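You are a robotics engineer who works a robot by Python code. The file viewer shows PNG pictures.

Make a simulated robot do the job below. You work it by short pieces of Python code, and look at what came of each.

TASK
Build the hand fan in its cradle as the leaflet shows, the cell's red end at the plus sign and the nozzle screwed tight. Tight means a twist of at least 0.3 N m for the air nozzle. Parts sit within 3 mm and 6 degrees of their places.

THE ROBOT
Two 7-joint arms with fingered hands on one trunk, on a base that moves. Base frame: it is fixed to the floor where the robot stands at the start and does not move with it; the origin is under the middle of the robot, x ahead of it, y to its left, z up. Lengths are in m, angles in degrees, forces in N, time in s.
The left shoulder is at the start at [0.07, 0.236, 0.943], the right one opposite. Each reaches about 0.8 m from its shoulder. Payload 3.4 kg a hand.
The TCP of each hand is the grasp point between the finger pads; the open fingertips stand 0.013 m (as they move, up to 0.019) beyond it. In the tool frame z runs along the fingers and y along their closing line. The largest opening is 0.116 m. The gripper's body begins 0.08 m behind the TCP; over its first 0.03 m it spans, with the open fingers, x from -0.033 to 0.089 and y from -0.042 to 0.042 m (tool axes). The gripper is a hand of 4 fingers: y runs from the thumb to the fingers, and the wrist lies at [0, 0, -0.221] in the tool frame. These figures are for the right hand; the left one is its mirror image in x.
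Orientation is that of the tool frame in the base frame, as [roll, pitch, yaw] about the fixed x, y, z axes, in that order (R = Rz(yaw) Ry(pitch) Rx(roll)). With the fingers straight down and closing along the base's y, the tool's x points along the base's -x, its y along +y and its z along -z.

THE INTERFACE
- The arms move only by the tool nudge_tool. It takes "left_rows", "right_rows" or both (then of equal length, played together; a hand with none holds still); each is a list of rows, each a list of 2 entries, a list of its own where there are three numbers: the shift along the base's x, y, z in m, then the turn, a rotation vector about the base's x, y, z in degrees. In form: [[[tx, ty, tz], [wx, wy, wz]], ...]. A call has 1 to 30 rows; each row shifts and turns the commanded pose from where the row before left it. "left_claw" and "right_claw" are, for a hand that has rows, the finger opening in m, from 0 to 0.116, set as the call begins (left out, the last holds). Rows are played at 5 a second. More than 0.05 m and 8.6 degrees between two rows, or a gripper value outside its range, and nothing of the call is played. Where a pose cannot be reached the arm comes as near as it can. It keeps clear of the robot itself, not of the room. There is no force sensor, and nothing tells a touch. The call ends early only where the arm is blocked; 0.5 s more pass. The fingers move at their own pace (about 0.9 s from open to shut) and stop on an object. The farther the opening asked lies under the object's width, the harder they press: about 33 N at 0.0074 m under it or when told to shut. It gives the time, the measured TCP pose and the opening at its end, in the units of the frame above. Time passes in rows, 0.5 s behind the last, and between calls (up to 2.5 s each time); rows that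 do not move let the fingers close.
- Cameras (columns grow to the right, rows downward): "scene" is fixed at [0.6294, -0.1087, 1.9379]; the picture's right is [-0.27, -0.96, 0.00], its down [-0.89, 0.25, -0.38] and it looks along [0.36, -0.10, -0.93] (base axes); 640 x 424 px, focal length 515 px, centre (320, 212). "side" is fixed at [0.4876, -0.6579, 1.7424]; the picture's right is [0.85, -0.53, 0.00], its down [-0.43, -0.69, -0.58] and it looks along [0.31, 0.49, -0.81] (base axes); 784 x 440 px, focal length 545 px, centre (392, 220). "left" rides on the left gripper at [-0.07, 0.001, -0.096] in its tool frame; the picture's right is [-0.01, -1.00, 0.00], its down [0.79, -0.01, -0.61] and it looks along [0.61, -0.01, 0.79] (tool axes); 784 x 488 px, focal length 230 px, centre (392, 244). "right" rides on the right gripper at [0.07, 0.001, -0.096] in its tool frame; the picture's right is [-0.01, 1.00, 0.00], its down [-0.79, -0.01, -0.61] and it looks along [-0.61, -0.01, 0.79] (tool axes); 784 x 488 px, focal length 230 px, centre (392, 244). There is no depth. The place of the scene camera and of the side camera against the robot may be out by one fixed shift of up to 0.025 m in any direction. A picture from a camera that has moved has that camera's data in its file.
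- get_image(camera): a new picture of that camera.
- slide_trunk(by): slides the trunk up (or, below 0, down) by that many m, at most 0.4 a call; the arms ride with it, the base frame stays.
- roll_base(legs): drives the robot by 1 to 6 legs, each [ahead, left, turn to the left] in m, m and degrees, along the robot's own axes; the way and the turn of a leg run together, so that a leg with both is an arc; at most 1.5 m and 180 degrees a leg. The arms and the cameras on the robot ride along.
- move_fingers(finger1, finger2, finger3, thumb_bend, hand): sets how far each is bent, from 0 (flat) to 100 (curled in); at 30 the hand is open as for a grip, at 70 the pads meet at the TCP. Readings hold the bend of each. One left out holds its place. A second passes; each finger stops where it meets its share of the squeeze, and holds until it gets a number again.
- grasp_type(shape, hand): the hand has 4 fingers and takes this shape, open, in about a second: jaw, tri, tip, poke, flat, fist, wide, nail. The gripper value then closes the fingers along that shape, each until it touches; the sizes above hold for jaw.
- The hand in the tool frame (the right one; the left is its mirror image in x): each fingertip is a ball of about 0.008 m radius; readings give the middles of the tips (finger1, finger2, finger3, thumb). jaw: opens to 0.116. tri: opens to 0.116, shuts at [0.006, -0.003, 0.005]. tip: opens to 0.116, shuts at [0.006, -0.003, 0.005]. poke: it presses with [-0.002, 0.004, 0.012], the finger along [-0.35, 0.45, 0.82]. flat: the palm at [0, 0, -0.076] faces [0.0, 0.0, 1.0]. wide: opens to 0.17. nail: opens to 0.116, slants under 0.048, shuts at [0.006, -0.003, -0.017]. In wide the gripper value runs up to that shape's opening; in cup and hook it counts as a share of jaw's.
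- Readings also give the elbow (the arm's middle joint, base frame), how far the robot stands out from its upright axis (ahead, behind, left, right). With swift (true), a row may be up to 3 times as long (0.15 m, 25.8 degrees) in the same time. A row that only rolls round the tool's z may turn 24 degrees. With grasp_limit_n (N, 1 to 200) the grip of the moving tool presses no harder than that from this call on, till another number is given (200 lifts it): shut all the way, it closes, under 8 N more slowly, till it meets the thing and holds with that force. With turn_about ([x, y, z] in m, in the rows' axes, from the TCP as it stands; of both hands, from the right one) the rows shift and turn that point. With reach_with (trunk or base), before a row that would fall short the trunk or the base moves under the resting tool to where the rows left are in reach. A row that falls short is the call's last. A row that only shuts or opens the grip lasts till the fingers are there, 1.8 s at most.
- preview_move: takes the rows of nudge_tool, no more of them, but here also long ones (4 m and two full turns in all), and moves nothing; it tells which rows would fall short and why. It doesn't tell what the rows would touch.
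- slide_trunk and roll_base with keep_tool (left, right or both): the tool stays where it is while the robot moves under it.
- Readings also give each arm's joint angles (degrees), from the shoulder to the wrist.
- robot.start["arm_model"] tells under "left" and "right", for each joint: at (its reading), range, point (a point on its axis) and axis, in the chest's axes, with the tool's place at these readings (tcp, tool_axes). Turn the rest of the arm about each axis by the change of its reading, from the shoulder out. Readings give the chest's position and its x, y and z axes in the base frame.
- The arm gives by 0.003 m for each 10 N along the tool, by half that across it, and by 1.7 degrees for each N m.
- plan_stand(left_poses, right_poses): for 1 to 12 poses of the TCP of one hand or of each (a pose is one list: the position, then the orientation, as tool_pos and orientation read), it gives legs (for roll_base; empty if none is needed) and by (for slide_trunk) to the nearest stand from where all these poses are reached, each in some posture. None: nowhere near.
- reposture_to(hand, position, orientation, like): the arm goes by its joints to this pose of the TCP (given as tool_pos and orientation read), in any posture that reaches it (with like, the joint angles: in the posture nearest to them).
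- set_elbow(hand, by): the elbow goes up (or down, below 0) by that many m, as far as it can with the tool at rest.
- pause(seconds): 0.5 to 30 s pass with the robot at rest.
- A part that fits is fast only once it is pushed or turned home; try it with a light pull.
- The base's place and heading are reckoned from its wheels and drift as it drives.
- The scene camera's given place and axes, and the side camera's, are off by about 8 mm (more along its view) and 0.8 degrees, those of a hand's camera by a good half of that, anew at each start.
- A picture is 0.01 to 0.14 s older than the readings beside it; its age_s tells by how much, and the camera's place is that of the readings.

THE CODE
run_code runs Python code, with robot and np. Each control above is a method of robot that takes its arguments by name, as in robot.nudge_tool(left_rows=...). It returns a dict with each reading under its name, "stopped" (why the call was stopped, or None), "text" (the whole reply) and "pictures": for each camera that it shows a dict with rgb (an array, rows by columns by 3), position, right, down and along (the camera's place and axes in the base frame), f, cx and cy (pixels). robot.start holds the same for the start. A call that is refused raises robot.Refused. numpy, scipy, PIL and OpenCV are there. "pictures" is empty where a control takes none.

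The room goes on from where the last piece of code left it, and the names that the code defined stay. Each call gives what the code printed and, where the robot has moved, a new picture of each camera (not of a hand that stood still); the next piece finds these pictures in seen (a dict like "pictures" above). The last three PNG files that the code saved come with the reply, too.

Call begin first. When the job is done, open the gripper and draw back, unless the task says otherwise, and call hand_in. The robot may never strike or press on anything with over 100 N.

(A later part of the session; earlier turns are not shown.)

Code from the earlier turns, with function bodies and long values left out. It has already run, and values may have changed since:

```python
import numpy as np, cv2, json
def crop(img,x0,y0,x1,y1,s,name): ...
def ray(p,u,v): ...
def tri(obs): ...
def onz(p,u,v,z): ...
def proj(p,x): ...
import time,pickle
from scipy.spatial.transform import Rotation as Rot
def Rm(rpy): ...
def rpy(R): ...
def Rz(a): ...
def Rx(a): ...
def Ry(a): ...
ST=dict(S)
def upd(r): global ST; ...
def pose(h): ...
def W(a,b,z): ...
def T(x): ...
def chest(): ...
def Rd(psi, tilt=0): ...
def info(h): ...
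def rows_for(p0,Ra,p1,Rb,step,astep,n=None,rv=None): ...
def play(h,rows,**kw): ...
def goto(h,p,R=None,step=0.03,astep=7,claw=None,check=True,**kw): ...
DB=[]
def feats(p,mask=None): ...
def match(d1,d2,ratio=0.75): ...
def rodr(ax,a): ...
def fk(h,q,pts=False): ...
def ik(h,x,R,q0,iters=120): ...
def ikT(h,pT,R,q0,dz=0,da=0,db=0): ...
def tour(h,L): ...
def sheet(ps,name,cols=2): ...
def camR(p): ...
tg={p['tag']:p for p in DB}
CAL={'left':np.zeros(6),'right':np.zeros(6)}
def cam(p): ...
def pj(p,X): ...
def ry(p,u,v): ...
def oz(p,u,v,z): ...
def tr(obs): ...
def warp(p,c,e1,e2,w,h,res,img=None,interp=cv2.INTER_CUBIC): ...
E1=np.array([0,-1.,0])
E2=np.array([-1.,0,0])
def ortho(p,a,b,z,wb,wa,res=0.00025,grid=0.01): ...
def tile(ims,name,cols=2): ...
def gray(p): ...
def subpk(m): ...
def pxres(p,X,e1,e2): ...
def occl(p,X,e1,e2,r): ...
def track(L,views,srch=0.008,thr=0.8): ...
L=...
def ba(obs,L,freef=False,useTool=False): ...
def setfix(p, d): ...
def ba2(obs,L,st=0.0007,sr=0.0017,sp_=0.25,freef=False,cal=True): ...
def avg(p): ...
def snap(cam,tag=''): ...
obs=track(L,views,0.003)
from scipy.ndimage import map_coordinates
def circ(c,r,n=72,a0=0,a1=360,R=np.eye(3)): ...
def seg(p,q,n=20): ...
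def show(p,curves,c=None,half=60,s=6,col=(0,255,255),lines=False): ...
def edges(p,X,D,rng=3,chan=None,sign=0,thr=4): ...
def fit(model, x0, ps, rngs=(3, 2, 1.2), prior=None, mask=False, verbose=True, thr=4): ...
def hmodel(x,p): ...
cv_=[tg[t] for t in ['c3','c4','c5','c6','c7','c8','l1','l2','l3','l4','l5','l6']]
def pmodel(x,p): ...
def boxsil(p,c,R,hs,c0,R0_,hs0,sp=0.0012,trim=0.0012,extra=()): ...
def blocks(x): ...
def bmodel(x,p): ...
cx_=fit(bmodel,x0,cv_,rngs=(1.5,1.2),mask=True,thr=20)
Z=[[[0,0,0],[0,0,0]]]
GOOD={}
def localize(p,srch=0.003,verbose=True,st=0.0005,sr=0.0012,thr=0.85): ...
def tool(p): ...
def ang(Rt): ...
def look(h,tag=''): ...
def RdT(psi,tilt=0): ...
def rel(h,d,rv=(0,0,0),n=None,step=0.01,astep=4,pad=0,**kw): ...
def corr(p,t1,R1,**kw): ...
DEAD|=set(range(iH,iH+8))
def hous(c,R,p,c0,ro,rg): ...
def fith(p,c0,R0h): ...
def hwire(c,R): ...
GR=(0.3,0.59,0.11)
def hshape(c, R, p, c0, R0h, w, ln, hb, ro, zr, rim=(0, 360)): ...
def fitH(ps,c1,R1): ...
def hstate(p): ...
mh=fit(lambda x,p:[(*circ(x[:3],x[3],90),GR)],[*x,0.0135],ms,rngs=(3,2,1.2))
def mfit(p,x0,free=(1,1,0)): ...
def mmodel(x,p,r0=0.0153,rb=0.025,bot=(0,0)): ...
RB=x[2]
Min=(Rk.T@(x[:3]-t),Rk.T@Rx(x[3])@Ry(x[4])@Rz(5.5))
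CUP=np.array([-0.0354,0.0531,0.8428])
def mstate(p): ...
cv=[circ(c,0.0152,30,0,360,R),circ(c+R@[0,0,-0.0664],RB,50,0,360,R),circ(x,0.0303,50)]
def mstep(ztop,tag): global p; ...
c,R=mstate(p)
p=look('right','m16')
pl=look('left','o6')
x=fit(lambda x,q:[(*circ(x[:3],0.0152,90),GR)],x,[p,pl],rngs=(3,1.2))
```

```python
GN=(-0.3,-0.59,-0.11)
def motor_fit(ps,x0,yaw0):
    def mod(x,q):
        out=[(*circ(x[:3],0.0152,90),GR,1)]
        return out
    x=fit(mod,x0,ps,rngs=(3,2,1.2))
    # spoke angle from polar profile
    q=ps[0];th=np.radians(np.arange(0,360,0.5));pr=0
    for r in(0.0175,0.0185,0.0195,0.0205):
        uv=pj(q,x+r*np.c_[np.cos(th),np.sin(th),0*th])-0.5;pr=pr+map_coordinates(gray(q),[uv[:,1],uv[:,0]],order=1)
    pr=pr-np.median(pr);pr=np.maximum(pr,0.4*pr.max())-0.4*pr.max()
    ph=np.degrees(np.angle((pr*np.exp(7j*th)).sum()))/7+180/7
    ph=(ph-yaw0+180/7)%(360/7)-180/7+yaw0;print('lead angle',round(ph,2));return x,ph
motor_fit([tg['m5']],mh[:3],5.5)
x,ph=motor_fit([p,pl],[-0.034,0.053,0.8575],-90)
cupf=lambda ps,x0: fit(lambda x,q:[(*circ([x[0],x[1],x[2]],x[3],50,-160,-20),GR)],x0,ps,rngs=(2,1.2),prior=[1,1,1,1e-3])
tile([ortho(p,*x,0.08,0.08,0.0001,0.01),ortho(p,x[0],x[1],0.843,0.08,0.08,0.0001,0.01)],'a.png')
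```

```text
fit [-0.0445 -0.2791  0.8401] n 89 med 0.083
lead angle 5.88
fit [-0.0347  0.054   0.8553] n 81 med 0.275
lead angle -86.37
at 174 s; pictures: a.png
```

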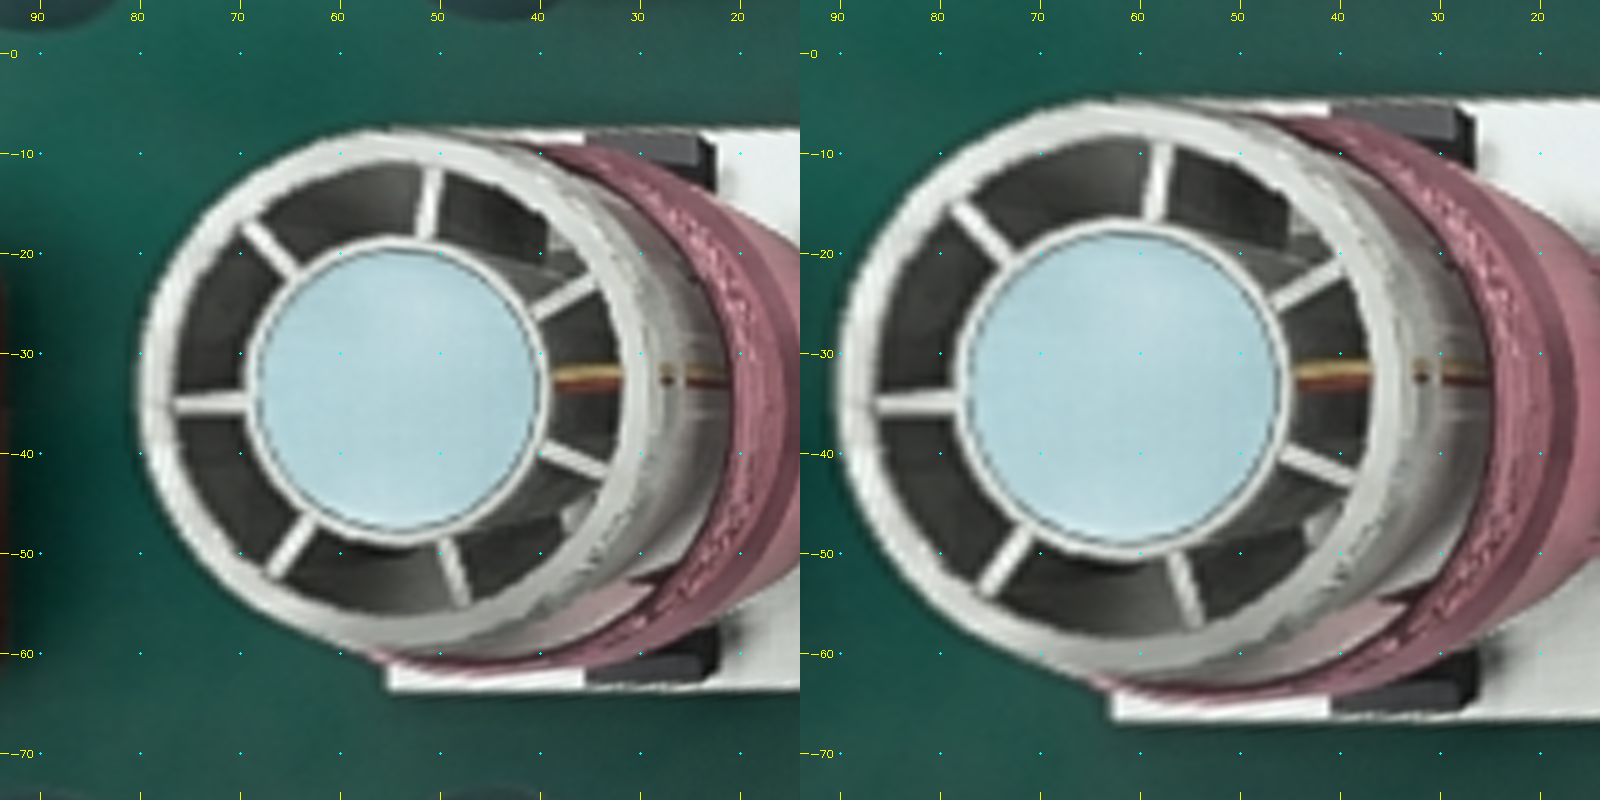

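```python
def motor_fit(ps,x0,yaw0):
    x=fit(lambda x,q:[(*circ(x[:3],0.0152,90),GR,-1)],x0,ps,rngs=(3,2,1.2))
    q=ps[0];th=np.radians(np.arange(0,360,0.5));pr=0
    for r in(0.0175,0.0185,0.0195,0.0205):
        uv=pj(q,x+r*np.c_[np.cos(th),np.sin(th),0*th])-0.5;pr=pr+map_coordinates(gray(q),[uv[:,1],uv[:,0]],order=1)
    pr=pr-np.median(pr);pr=np.maximum(pr,0.4*pr.max())-0.4*pr.max()
    ph=np.degrees(np.angle((pr*np.exp(7j*th)).sum()))/7+180/7
    ph=(ph-yaw0+180/7)%(360/7)-180/7+yaw0;print('lead angle',round(ph,2));return x,ph
motor_fit([tg['m5']],mh[:3],5.5)
x,ph=motor_fit([p,pl],[-0.0337,0.0533,0.857],-90)
corr(p,[x[0]+0.0007,x[1]-0.0012,0.8595],RdT(180+ph),step=0.008,pad=1,right_claw=0.048);p=look('right','m17');x2,_=motor_fit([p],x,-90)
```

```text
fit [-0.0397 -0.2788  0.8463] n 90 med 0.103
lead angle 5.91
fit [-0.0338  0.0529  0.8578] n 179 med 0.17
lead angle -86.26
localize: too few 2
right tool [-0.033   0.0509  0.859 ] [93.84 -0.32  0.33] w 0.0481
fit [-0.0333  0.0527  0.8572] n 90 med 0.061
lead angle -86.29
at 175 s; pictures: scene, right, side
```

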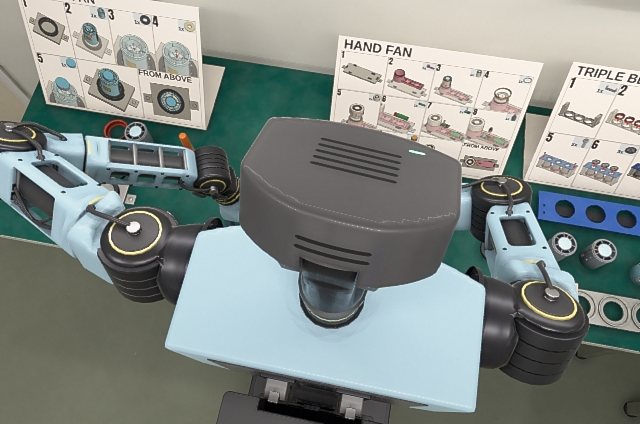

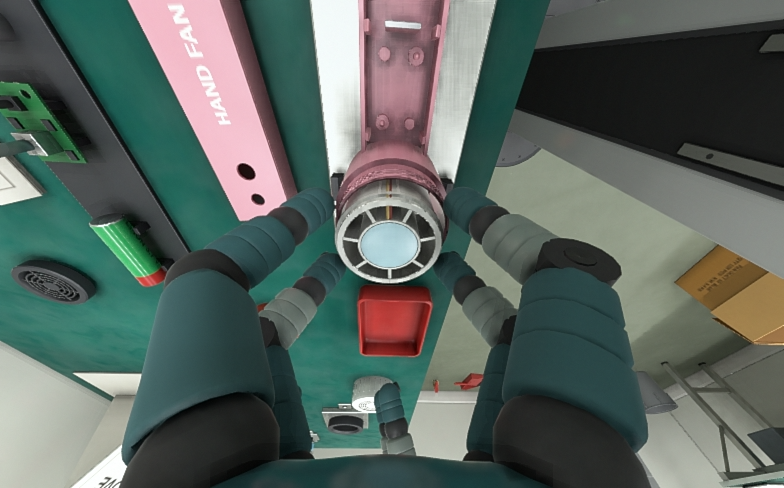

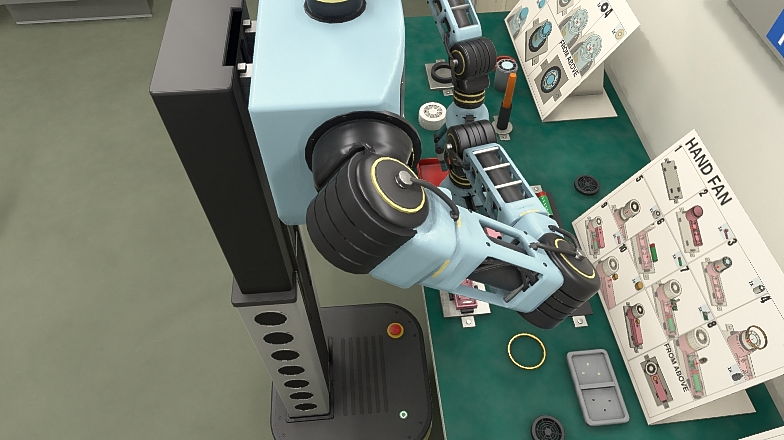

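```python
rel('right',[0,0.0005,-0.0003],n=1)
play('right',Z*8,right_claw=0.0,grasp_limit_n=6);p=look('right','m18');x,ph=motor_fit([p],x2,-90)
rel('right',[-0.0350-x[0],0.0531-x[1],0],[0,0,-89.9-ph],n=4,pad=1);p=look('right','m19');x,ph=motor_fit([p],[-0.035,0.053,0.8572],-90)
play('right',Z*4,right_claw=0.05)
rel('right',[0,0,0.03],step=0.01);p=look('right','m20');pl=look('left','o7');x,ph=motor_fit([p,pl],x,-90)
tile([show(p,[circ(x,0.0152,30)],c=(390,200),half=(65,100),s=6),show(pl,[circ(x,0.0152,30)],c=(367,300),half=(65,100),s=6)],'a.png')
```

```text
loc m18 n 3 med 0.08 d [-0.46 -0.43  0.03] [-0.04  0.02  0.04] sd [0.22 0.2  0.24]
right tool [-0.0337  0.0524  0.8588] [93.87 -0.31  0.4 ] w 0.0361
fit [-0.0341  0.0538  0.8573] n 90 med 0.068
lead angle -86.25
localize: too few 2
right tool [-0.0338  0.0511  0.8593] [90.23 -0.3   0.28] w 0.0362
fit [-0.0341  0.0525  0.858 ] n 90 med 0.071
lead angle -90.04
loc m20 n 4 med 0.14 d [-0.05  0.1  -0.63] [-0.01  0.02  0.04] sd [0.16 0.21 0.22]
right tool [-0.0332  0.0516  0.888 ] [90.17 -0.22  0.35] w 0.0497
loc o7 n 32 med 0.15 d [ 0.31 -0.22  0.2 ] [-0.02  0.05  0.02] sd [0.2  0.15 0.17]
left tool [-0.0004  0.19    0.8796] [84.89 14.5  -0.26] w 0.0594
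fit [-0.0344  0.0518  0.8578] n 178 med 0.15
lead angle -90.03
at 182 s; pictures: scene, right, side, a.png
```

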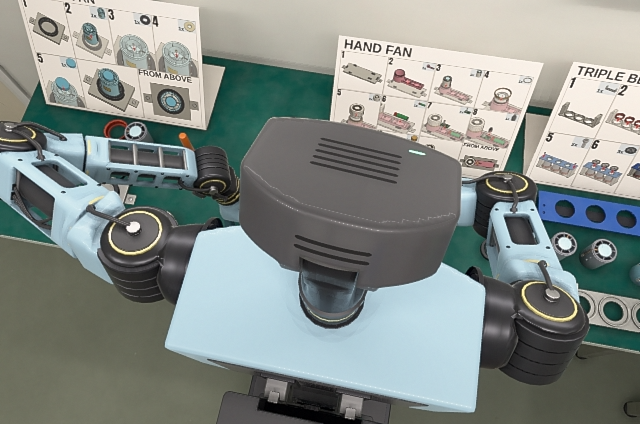

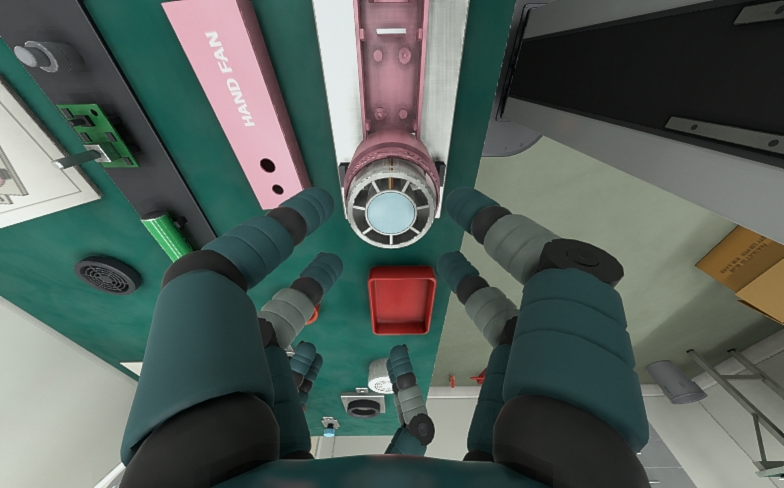

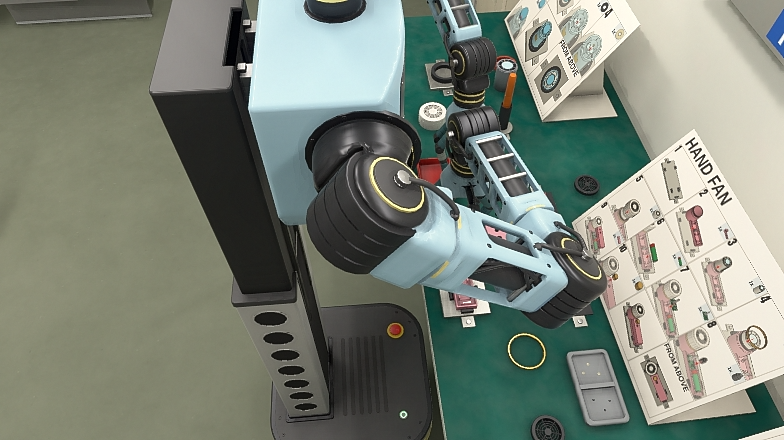

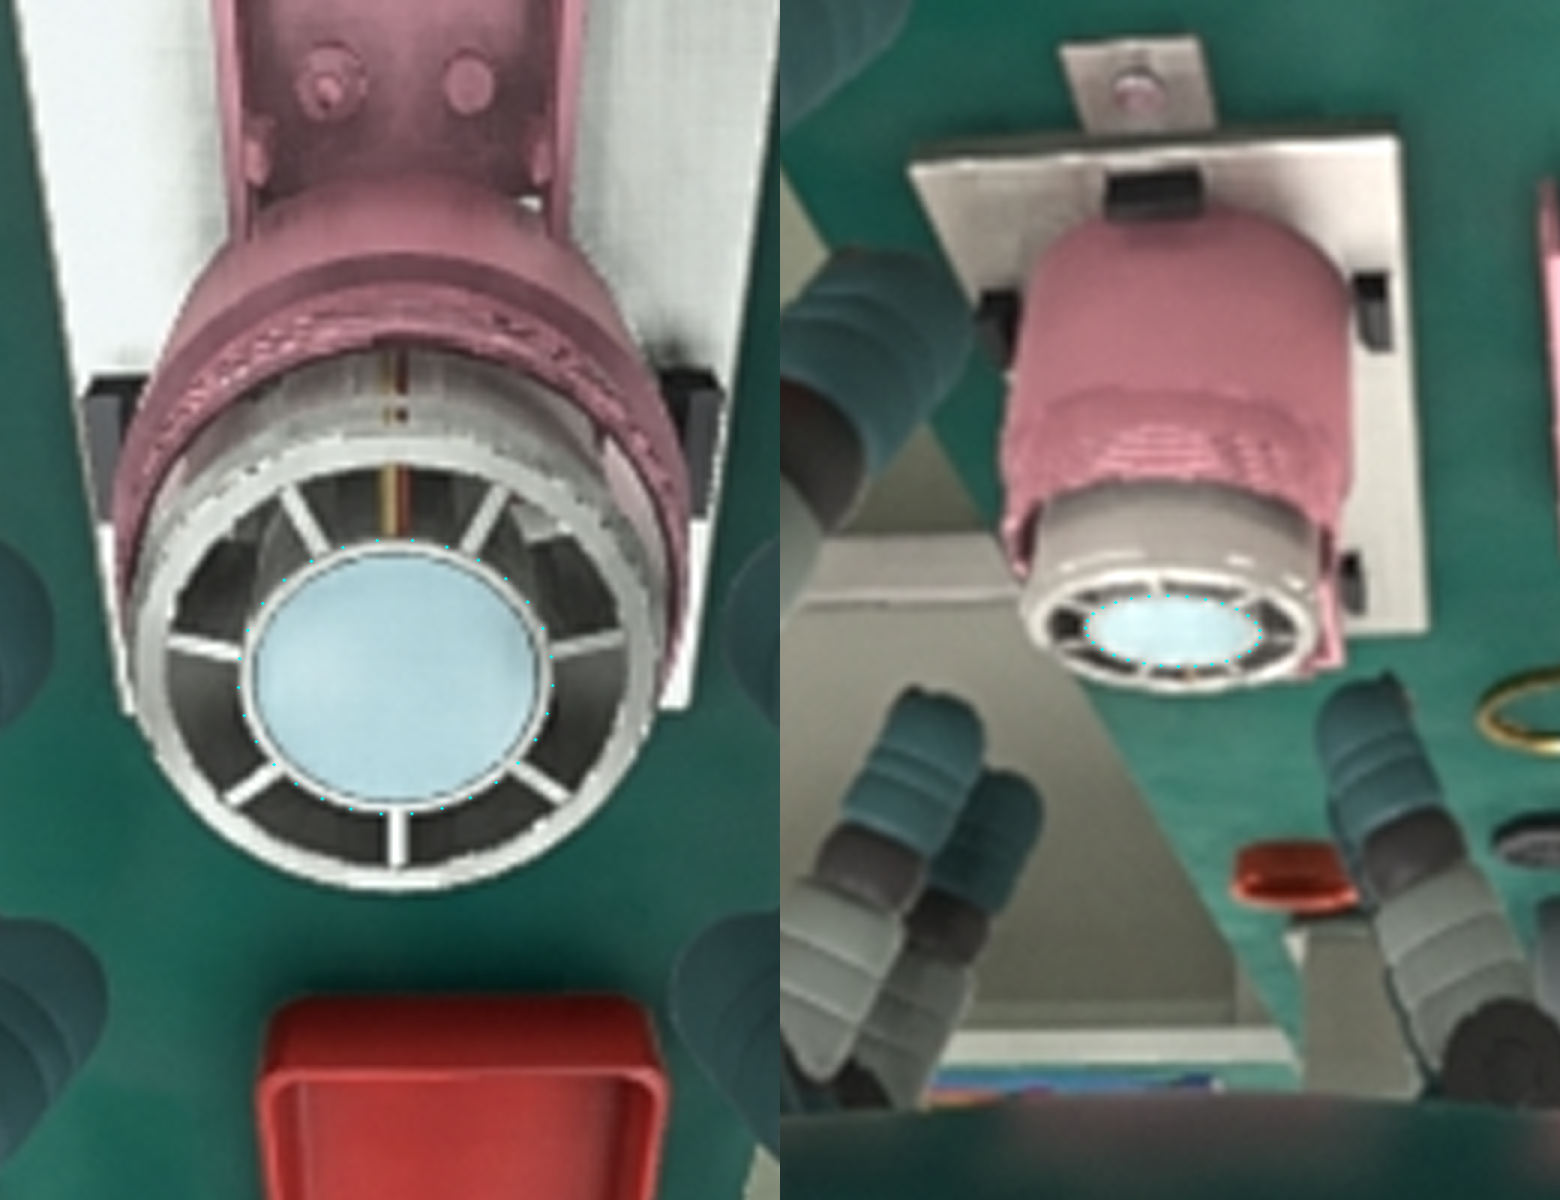

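```python
iN=len(L)
new=[((0.0615,-0.3435,0.79),0.016),((-0.045,0.205,0.785),0.045),((-0.045,-0.375,0.792),0.03),((0.175,0.024,0.793),0.016),((0.174,-0.102,0.797),0.010),((0.165,0.01,0.793),0.007),((0.0095,-0.1165,0.7872),0.006),((-0.08,-0.1165,0.7872),0.006),((0.0095,0.098,0.7872),0.006),((-0.0805,0.098,0.7872),0.006),((0.0635,-0.02,0.80),0.009),((0.062,0.006,0.80),0.009),((0.076,0.084,0.7995),0.006),((0.086,-0.044,0.7995),0.006),((0.035,0.081,0.7995),0.006),((0.045,-0.047,0.7995),0.006),((0.165,-0.235,0.783),0.006),((0.18,-0.25,0.783),0.008),((0.17,-0.30,0.783),0.015)]
for x,r in new: L.append((np.array(x),E1,E2,r))
views=[(i,p) for i,p in enumerate(DB) if i!=5 and p['cam'] in CAL]
def rebuild(srch=(0.004,0.003)):
    global obs,GOOD
    for s in srch:
        obs=[o for o in track(L,views,s,0.85) if o[0] not in DEAD];r_,vi=ba2(obs,L,sp_=0.15)
    GOOD={}
    e=np.linalg.norm(r_,axis=1);ob=np.array(obs)
    for (l,v,u,w_),e_ in zip(obs,e):
        if e_<0.35: GOOD.setdefault(l,[]).append(v)
    return ob,e
t0=time.time();ob,e=rebuild();print(time.time()-t0)
for l in list(range(18))+list(range(iN,len(L))):
    k=ob[:,0]==l
    if k.sum(): print(l,L[l][0],k.sum(),np.median(e[k]).round(2))
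```

```text
med res 0.08589204427337957 {'left': array([ 3.65,  1.65,  1.25,  0.08, -0.21, -0.12]), 'right': array([ 0.34, -4.42,  9.29,  0.02,  0.2 , -0.02])} {'left': np.float64(0.9999999973922681), 'right': np.float64(1.0000000029635328)} sd [0.2  0.36 0.46 0.47 0.51 0.6  0.17 0.37 0.41 0.49 0.56 0.55 0.   0.  ]
med res 0.08300149519601972 {'left': array([ 3.64,  1.68,  1.23,  0.08, -0.21, -0.13]), 'right': array([ 0.33, -4.41,  9.29,  0.02,  0.21, -0.03])} {'left': np.float64(0.9999999976865975), 'right': np.float64(1.0000000023105984)} sd [0.2  0.36 0.46 0.47 0.51 0.6  0.17 0.37 0.41 0.49 0.56 0.55 0.   0.  ]
37.08274292945862
0 [0.0572 0.0674 0.7989] 24 0.07
1 [0.0585 0.0448 0.7988] 34 0.04
2 [ 0.0626 -0.01    0.7996] 33 0.04
3 [ 0.0102 -0.1162  0.7867] 35 0.09
4 [0.011  0.1012 0.7862] 24 0.12
5 [-0.0808 -0.1169  0.7867] 24 0.1
6 [-0.084   0.1028  0.7863] 19 0.09
7 [-0.0369  0.1179  0.7815] 18 0.19
8 [-0.0351 -0.1323  0.7822] 17 0.09
9 [ 0.1698 -0.1466  0.7818] 14 0.18
10 [0.1786 0.1816 0.7823] 15 0.06
11 [ 0.145 -0.135  0.782] 9 0.22
12 [0.1446 0.1671 0.7808] 10 0.28
13 [ 0.0567 -0.1987  0.7851] 4 0.02
15 [ 0.0614 -0.3431  0.7908] 5 0.03
16 [ 0.1722 -0.2387  0.7857] 3 0.07
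17 [ 0.1723 -0.3084  0.7856] 3 0.02
156 [ 0.0613 -0.3432  0.7907] 5 0.04
157 [-0.0437  0.2067  0.7894] 5 0.03
159 [0.1719 0.0206 0.8004] 4 0.19
160 [ 0.1746 -0.1018  0.7962] 14 0.13
161 [0.1628 0.0099 0.7946] 32 0.08
162 [ 0.0092 -0.1159  0.7867] 35 0.09
163 [-0.0807 -0.1161  0.7867] 25 0.11
164 [0.0095 0.0981 0.7861] 24 0.13
165 [-0.0813  0.0985  0.7863] 21 0.15
166 [ 0.0637 -0.0199  0.7996] 37 0.05
167 [0.0622 0.0062 0.7995] 33 0.05
168 [0.0757 0.0842 0.7987] 25 0.12
169 [ 0.0862 -0.0441  0.7988] 27 0.23
170 [0.0347 0.081  0.7988] 27 0.13
171 [ 0.0449 -0.0468  0.7991] 29 0.16
172 [ 0.1633 -0.2338  0.7856] 7 0.09
173 [ 0.1777 -0.2475  0.7856] 6 0.1
174 [ 0.1676 -0.2969  0.7856] 3 0.05
at 182 s; pictures: none, as the robot has not moved
```

```python
x0=cx_.copy();cx_=fit(bmodel,x0,cv_,rngs=(1.5,1.2),mask=True,thr=20)
def arcs(p,c,r,near,w=70,n=40):
    o=cam(p)[0]-c;a=np.degrees(np.arctan2(o[1],o[0]))+(0 if near else 180);return a-w,a+w
rc0=np.array([0.060,-0.1963,0.785])
rs=[tg[t] for t in['m0','m1','m2','c0','o0','c9','l3','c6']]
def rmodel(x,p):
    # x: a,b,ztop,ro,ri,zbot
    return [(*circ(x[:3],x[3],40,*arcs(p,rc0,0,False)),GR,-1),(*circ(x[:3],x[4],40,*arcs(p,rc0,0,True)),GR,1),(*circ([x[0],x[1],x[5]],x[4],40,*arcs(p,rc0,0,False)),GR,1)]
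rg=fit(rmodel,[*rc0,0.0335,0.031,0.780],rs,rngs=(2,1.2));print(rg*1e3)
cc0=np.array([-0.035,0.053,0.828])
cs=[tg[t] for t in['m16','m20','m12','m13','m8','o2']]
sh_=fit(lambda x,p:[(*circ(x[:3],x[3],40,*arcs(p,cc0,0,True,60)),GR,1)],[*cc0,0.033],cs,rngs=(3,2,1.2),prior=[1,0.0005,1,0.0005])
tile([show(tg['o0'],rmodel(rg,tg['o0']),half=75,s=5),show(tg['m0'],rmodel(rg,tg['m0']),half=37.5,s=10),show(tg['m20'],[circ(sh_[:3],sh_[3],40,-160,-20)],half=62.5,s=6),show(tg['o2'],[circ(sh_[:3],sh_[3],40,-160,-20)],half=62.5,s=6)],'a.png')
```

```text
fit [-0.0358  0.0534  0.1911  0.7876  0.0083  0.0036  0.0341  0.0211  0.0341 -0.1592  0.0086  0.0117 -0.125 ] n 2531 med 0.14
fit [ 0.0594 -0.1963  0.7858  0.0336  0.0313  0.7832] n 953 med 0.167
[  59.3884 -196.3452  785.7949   33.5711   31.3381  783.2469]
fit [-0.0351  0.053   0.8274  0.0328] n 204 med 0.138
at 182 s; pictures: a.png
```

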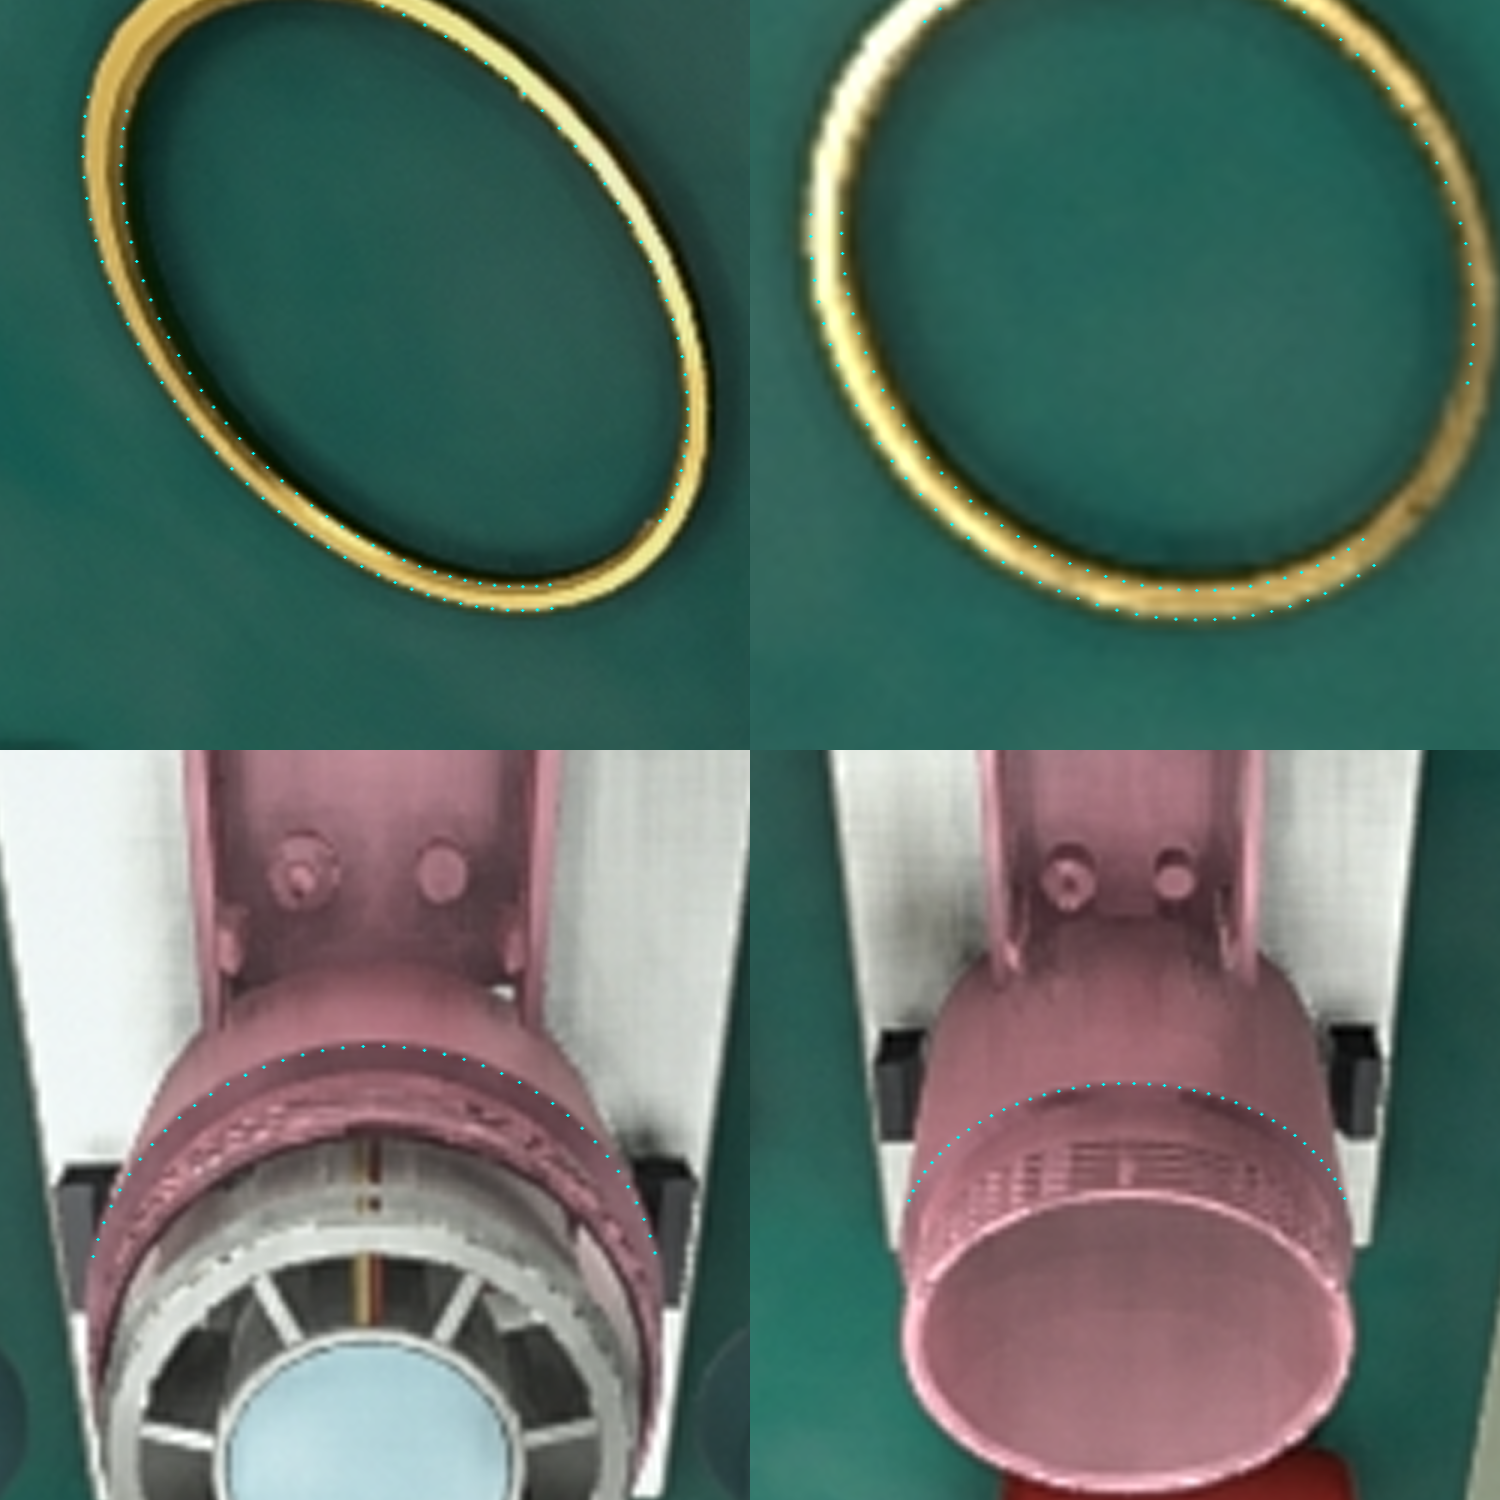

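```python
RG=np.array([0.0594,-0.1963,0.7855])
goto('right',W(-0.02,0.02,0.92),Rd(90),claw=0.07)
goto('right',W(RG[0],RG[1],0.86),Rd(90));info('right');p=look('right','r0')
corr(p,[RG[0],RG[1]-0.001,0.805],RdT(90),pad=1);p=look('right','r1')
def ringfit(ps,x0,prior=(1,1,1e-3)):
    return fit(lambda x,q:rmodel([x[0],x[1],x[2],rg[3],rg[4],x[2]-0.0026],q),x0,ps,rngs=(3,2,1.2),prior=prior)
rc0=RG.copy();ringfit([p],RG)
corr(p,[RG[0],RG[1]-0.001,0.7965],RdT(90),step=0.004,pad=1);p=look('right','r2');ringfit([p],RG);print(ST['right_fingertips'])
```

```text
right T [ 0.0596 -0.1987  0.8615] rot zyx [90.1 -0.1 -0.3] w 0.0695 q [60.6, 52.9, -101.2, 115.5, -123.3, 68.1, 70.4] elbowT [-0.058 -0.449  1.213]
loc r0 n 24 med 0.15 d [-0.34  0.85 -0.08] [-0.04  0.   -0.  ] sd [0.11 0.09 0.1 ]
right tool [ 0.0595 -0.197   0.8612] [90.07 -0.04 -0.26] w 0.0695
loc r1 n 14 med 0.17 d [-0.85  0.14 -0.38] [ 0.02 -0.03 -0.05] sd [0.11 0.07 0.09]
right tool [ 0.0608 -0.1952  0.8048] [89.69  0.03  0.16] w 0.0695
fit [ 0.0596 -0.1966  0.7858] n 111 med 0.123
loc r2 n 11 med 0.19 d [ 0.25  0.19 -0.55] [-0.02 -0.09 -0.06] sd [0.11 0.08 0.09]
right tool [ 0.0589 -0.1963  0.7966] [90.13  0.01  0.18] w 0.0695
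fit [ 0.0595 -0.1966  0.7858] n 114 med 0.153
[[0.0191, 0.043, 0.0054], [-0.0193, 0.0431, 0.0054], [-0.0192, -0.0418, 0.0054], [0.0192, -0.043, 0.0038]]
at 188 s; pictures: scene, right, side
```

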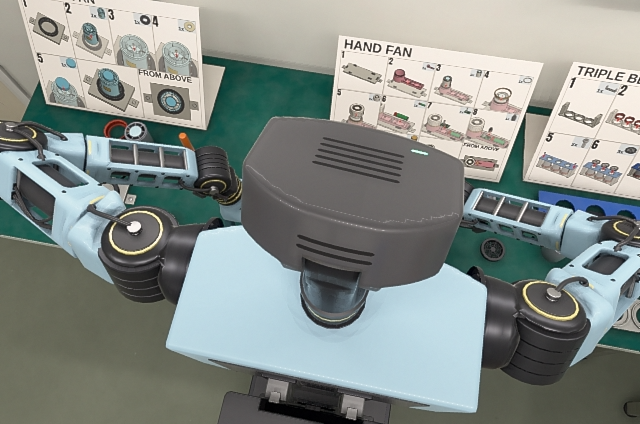

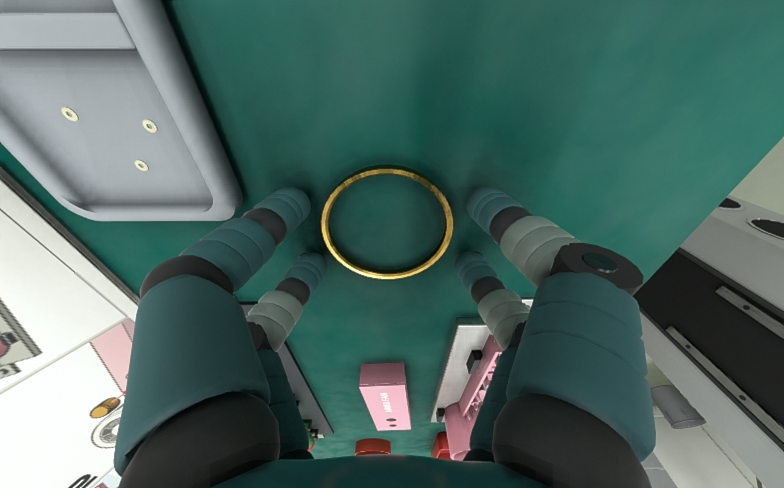

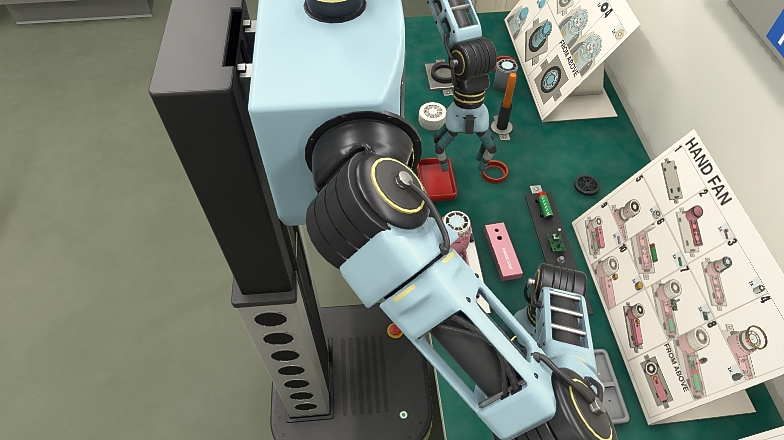

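```python
play('right',Z*2,right_claw=0.063);p=look('right','r3')
z0=tool(p)[0][2]
for i in range(4):
    rel('right',[0,0,-0.001],n=1,pad=1);p=snap('right','r4_%d'%i);localize(p,verbose=False);t,R=tool(p)
    print(i,t,'cmd z',round(z0-0.001*(i+1),4),np.array(ST['right_fingertips'])[:,2])
    if t[2]-(z0-0.001*(i+1))>0.0011: break
```

```text
loc r3 n 10 med 0.16 d [ 0.39  0.08 -0.59] [ 0.02 -0.07 -0.04] sd [0.14 0.09 0.11]
right tool [ 0.0591 -0.1965  0.7965] [90.16  0.02  0.2 ] w 0.062
0 [ 0.0591 -0.1965  0.7951] cmd z 0.7955 [0.0049 0.0044 0.0057 0.0041]
1 [ 0.0597 -0.1964  0.7935] cmd z 0.7945 [0.0049 0.0044 0.0057 0.0041]
2 [ 0.0597 -0.1963  0.7932] cmd z 0.7935 [0.0049 0.0044 0.0057 0.0041]
3 [ 0.0596 -0.1962  0.7931] cmd z 0.7925 [0.0049 0.0044 0.0057 0.0041]
at 191 s; pictures: scene, right, side
```

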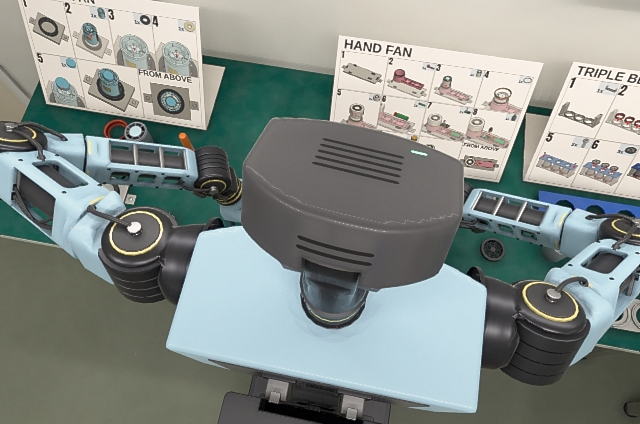

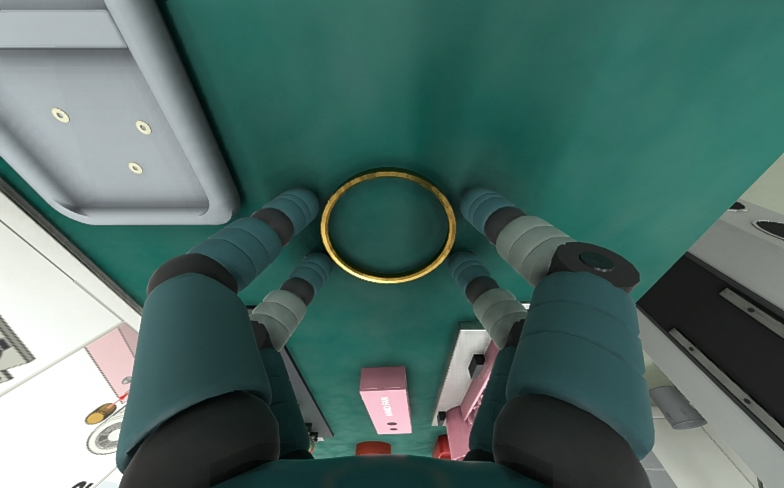

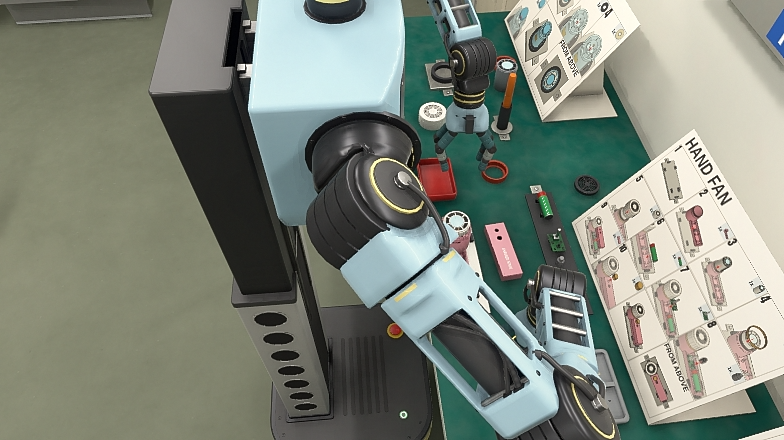

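```python
rel('right',[0,0,0.001],n=1)
play('right',Z*8,right_claw=0.0,grasp_limit_n=6);p1=look('right','r5');x=ringfit([p1],RG);print(ST['right_fingertips'])
rel('right',[0,0,0.024],step=0.004,pad=1);p=look('right','r6');print(ST['right_fingertips'])
tile([show(q,[],c=(390,225),half=(100,100),s=4) for q in(p1,p)],'a.png')
```

```text
loc r5 n 12 med 0.25 d [-0.5   0.76 -0.23] [0.01 0.   0.03] sd [0.14 0.1  0.12]
right tool [ 0.0595 -0.196   0.7936] [90.23  0.01  0.21] w 0.0513
fit [ 0.0587 -0.1962  0.7859] n 98 med 0.151
[[0.0191, 0.0335, 0.005], [-0.0187, 0.0335, 0.0052], [-0.0189, -0.0342, 0.0051], [0.0187, -0.0325, 0.0044]]
loc r6 n 12 med 0.15 d [ 0.3   0.24 -0.77] [-0.01 -0.11 -0.08] sd [0.16 0.13 0.18]
right tool [ 0.0595 -0.1963  0.8172] [90.15  0.04  0.11] w 0.0399
[[0.0189, 0.0271, 0.0051], [-0.0188, 0.0277, 0.005], [-0.0196, -0.0282, 0.0041], [0.0192, -0.0278, 0.0041]]
at 195 s; pictures: scene, right, side, a.png
```

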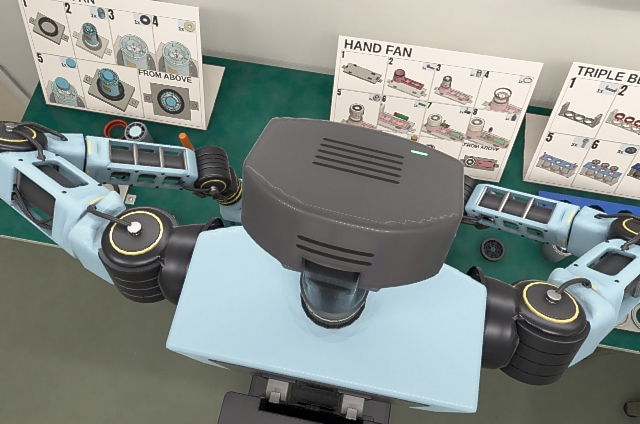

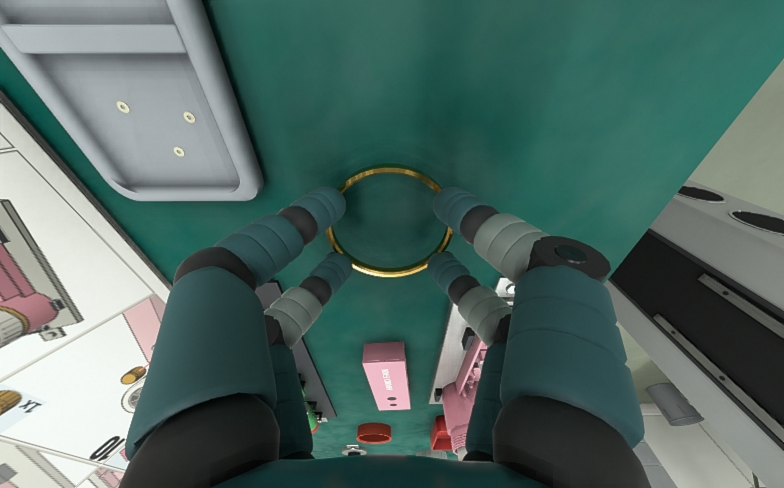

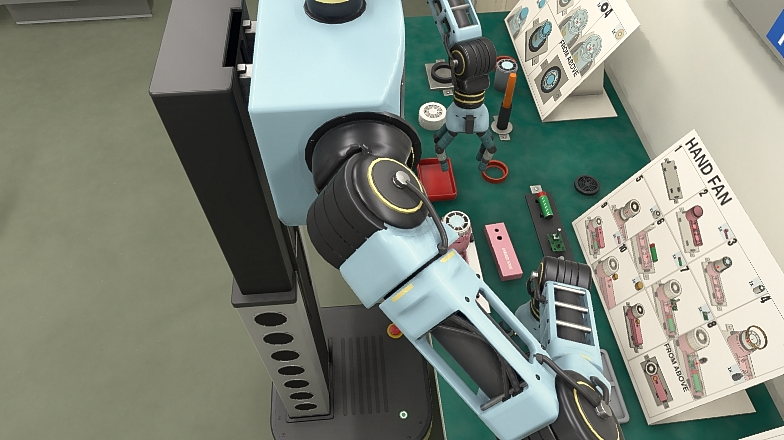

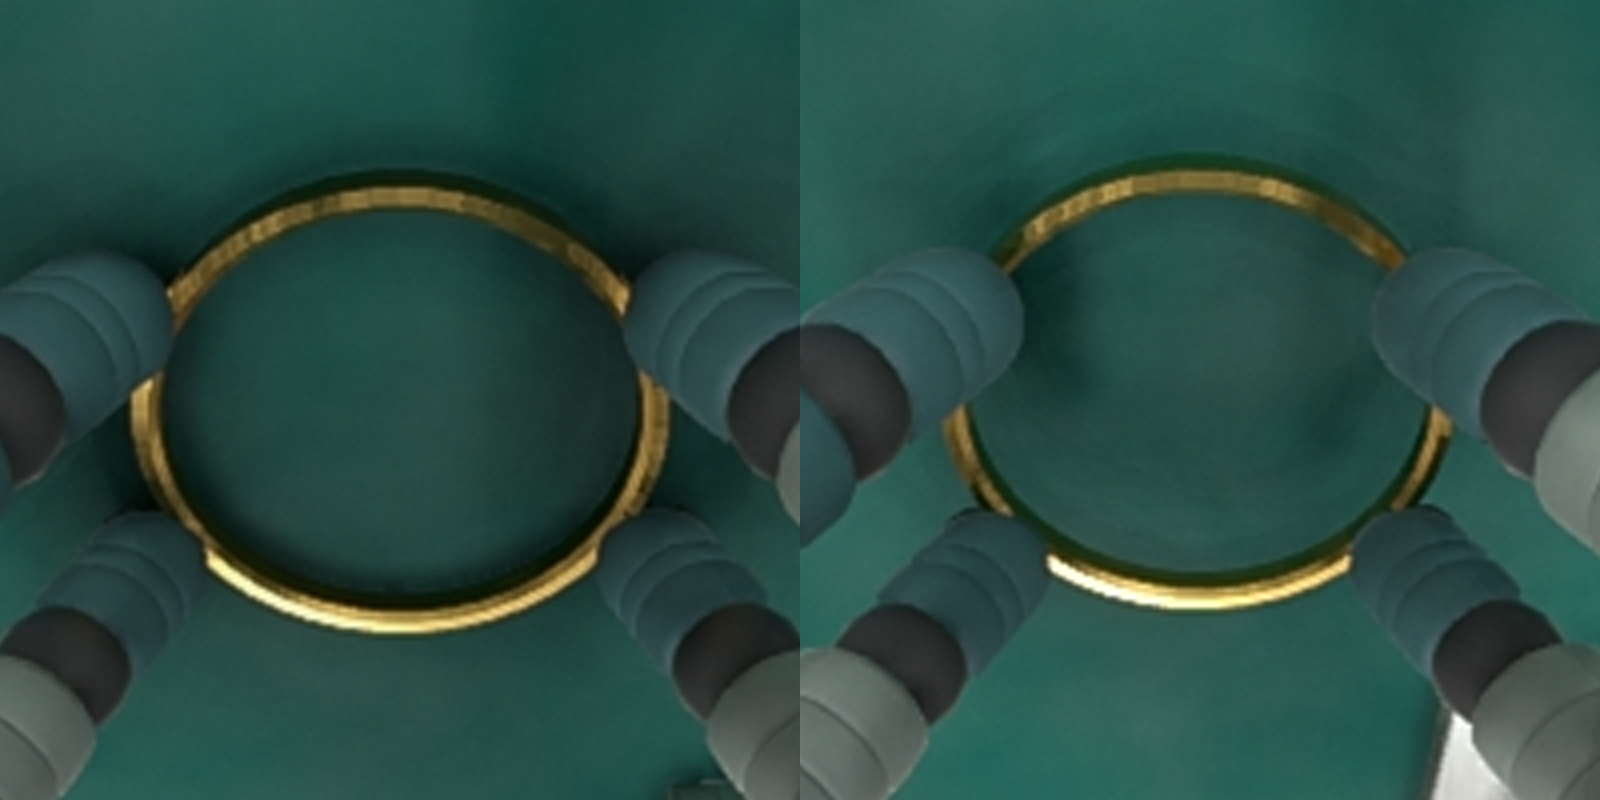

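```python
def rvis(x,p,R=np.eye(3),psi=90):
    out=[]
    for a0,a1 in[(-25,25),(155,205)]:
        out.append((*circ(x[:3],rg[3],20,a0+psi,a1+psi,R),GR,-1));out.append((*circ(x[:3],rg[4],20,a0+psi,a1+psi,R),GR,1))
    for a0,a1 in[(-104,-88),(88,104)]:
        out.append((*circ(x[:3],rg[3],8,a0+psi-0,a1+psi,R),GR,-1)) if False else None
    out.append((*circ(x[:3],rg[3],8,-6,12,R),GR,-1));out.append((*circ(x[:3],rg[3],8,168,186,R),GR,-1))
    return out
x5=fit(lambda x,q:rvis(x,q),RG,[p1],rngs=(3,2,1.2))
x6=fit(lambda x,q:rvis(x,q),[0.059,-0.196,0.805],[p],rngs=(5,3,2,1.2))
print(x5-tool(p1)[0],x6-tool(p)[0])
tile([show(p1,rvis(x5,p1),c=(390,225),half=(80,80),s=5),show(p,rvis(x6,p),c=(390,225),half=(80,80),s=5)],'a.png')
```

```text
fit [ 0.0587 -0.1957  0.7854] n 96 med 0.135
fit [ 0.0591 -0.1963  0.8043] n 82 med 0.163
[-0.0008  0.0003 -0.0082] [-0.0004  0.     -0.0129]
at 195 s; pictures: a.png
```

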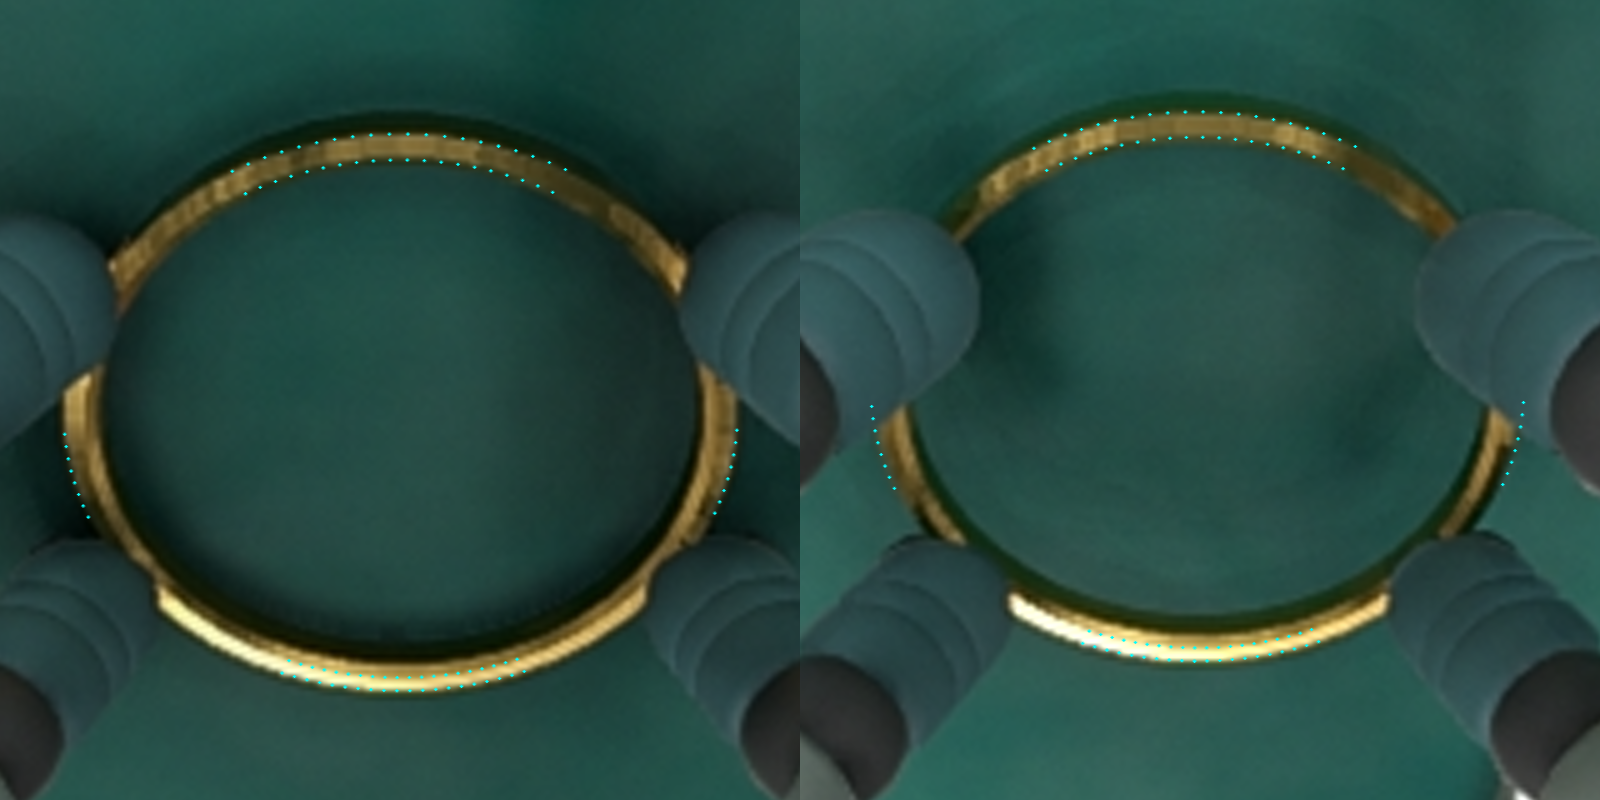

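```python
rel('right',[0,0,-0.0185],step=0.003,pad=1);p=look('right','r7');x=fit(lambda x,q:rvis(x,q),RG,[p],rngs=(5,3,2,1.2));print(ST['right_fingertips'])
play('right',Z*3,right_claw=0.063);p2=look('right','r8');x=fit(lambda x,q:rvis(x,q),RG,[p2],rngs=(5,3,2,1.2))
tile([show(q,[],c=(390,225),half=(100,100),s=4) for q in(p,p2)],'a.png')
```

```text
loc r7 n 14 med 0.1 d [-0.77  0.02 -0.09] [ 0.02 -0.06 -0.01] sd [0.11 0.08 0.1 ]
right tool [ 0.0595 -0.1962  0.799 ] [90.17 -0.    0.25] w 0.0399
fit [ 0.059  -0.1962  0.7861] n 86 med 0.221
[[0.0189, 0.0271, 0.0051], [-0.0188, 0.0277, 0.005], [-0.0196, -0.0282, 0.0041], [0.0192, -0.0278, 0.0041]]
loc r8 n 13 med 0.12 d [-0.74  0.14 -0.09] [ 0.01 -0.04 -0.01] sd [0.12 0.09 0.1 ]
right tool [ 0.0596 -0.1962  0.799 ] [90.18  0.01  0.2 ] w 0.0618
fit [ 0.0592 -0.1961  0.7854] n 95 med 0.162
at 198 s; pictures: scene, right, side, a.png
```

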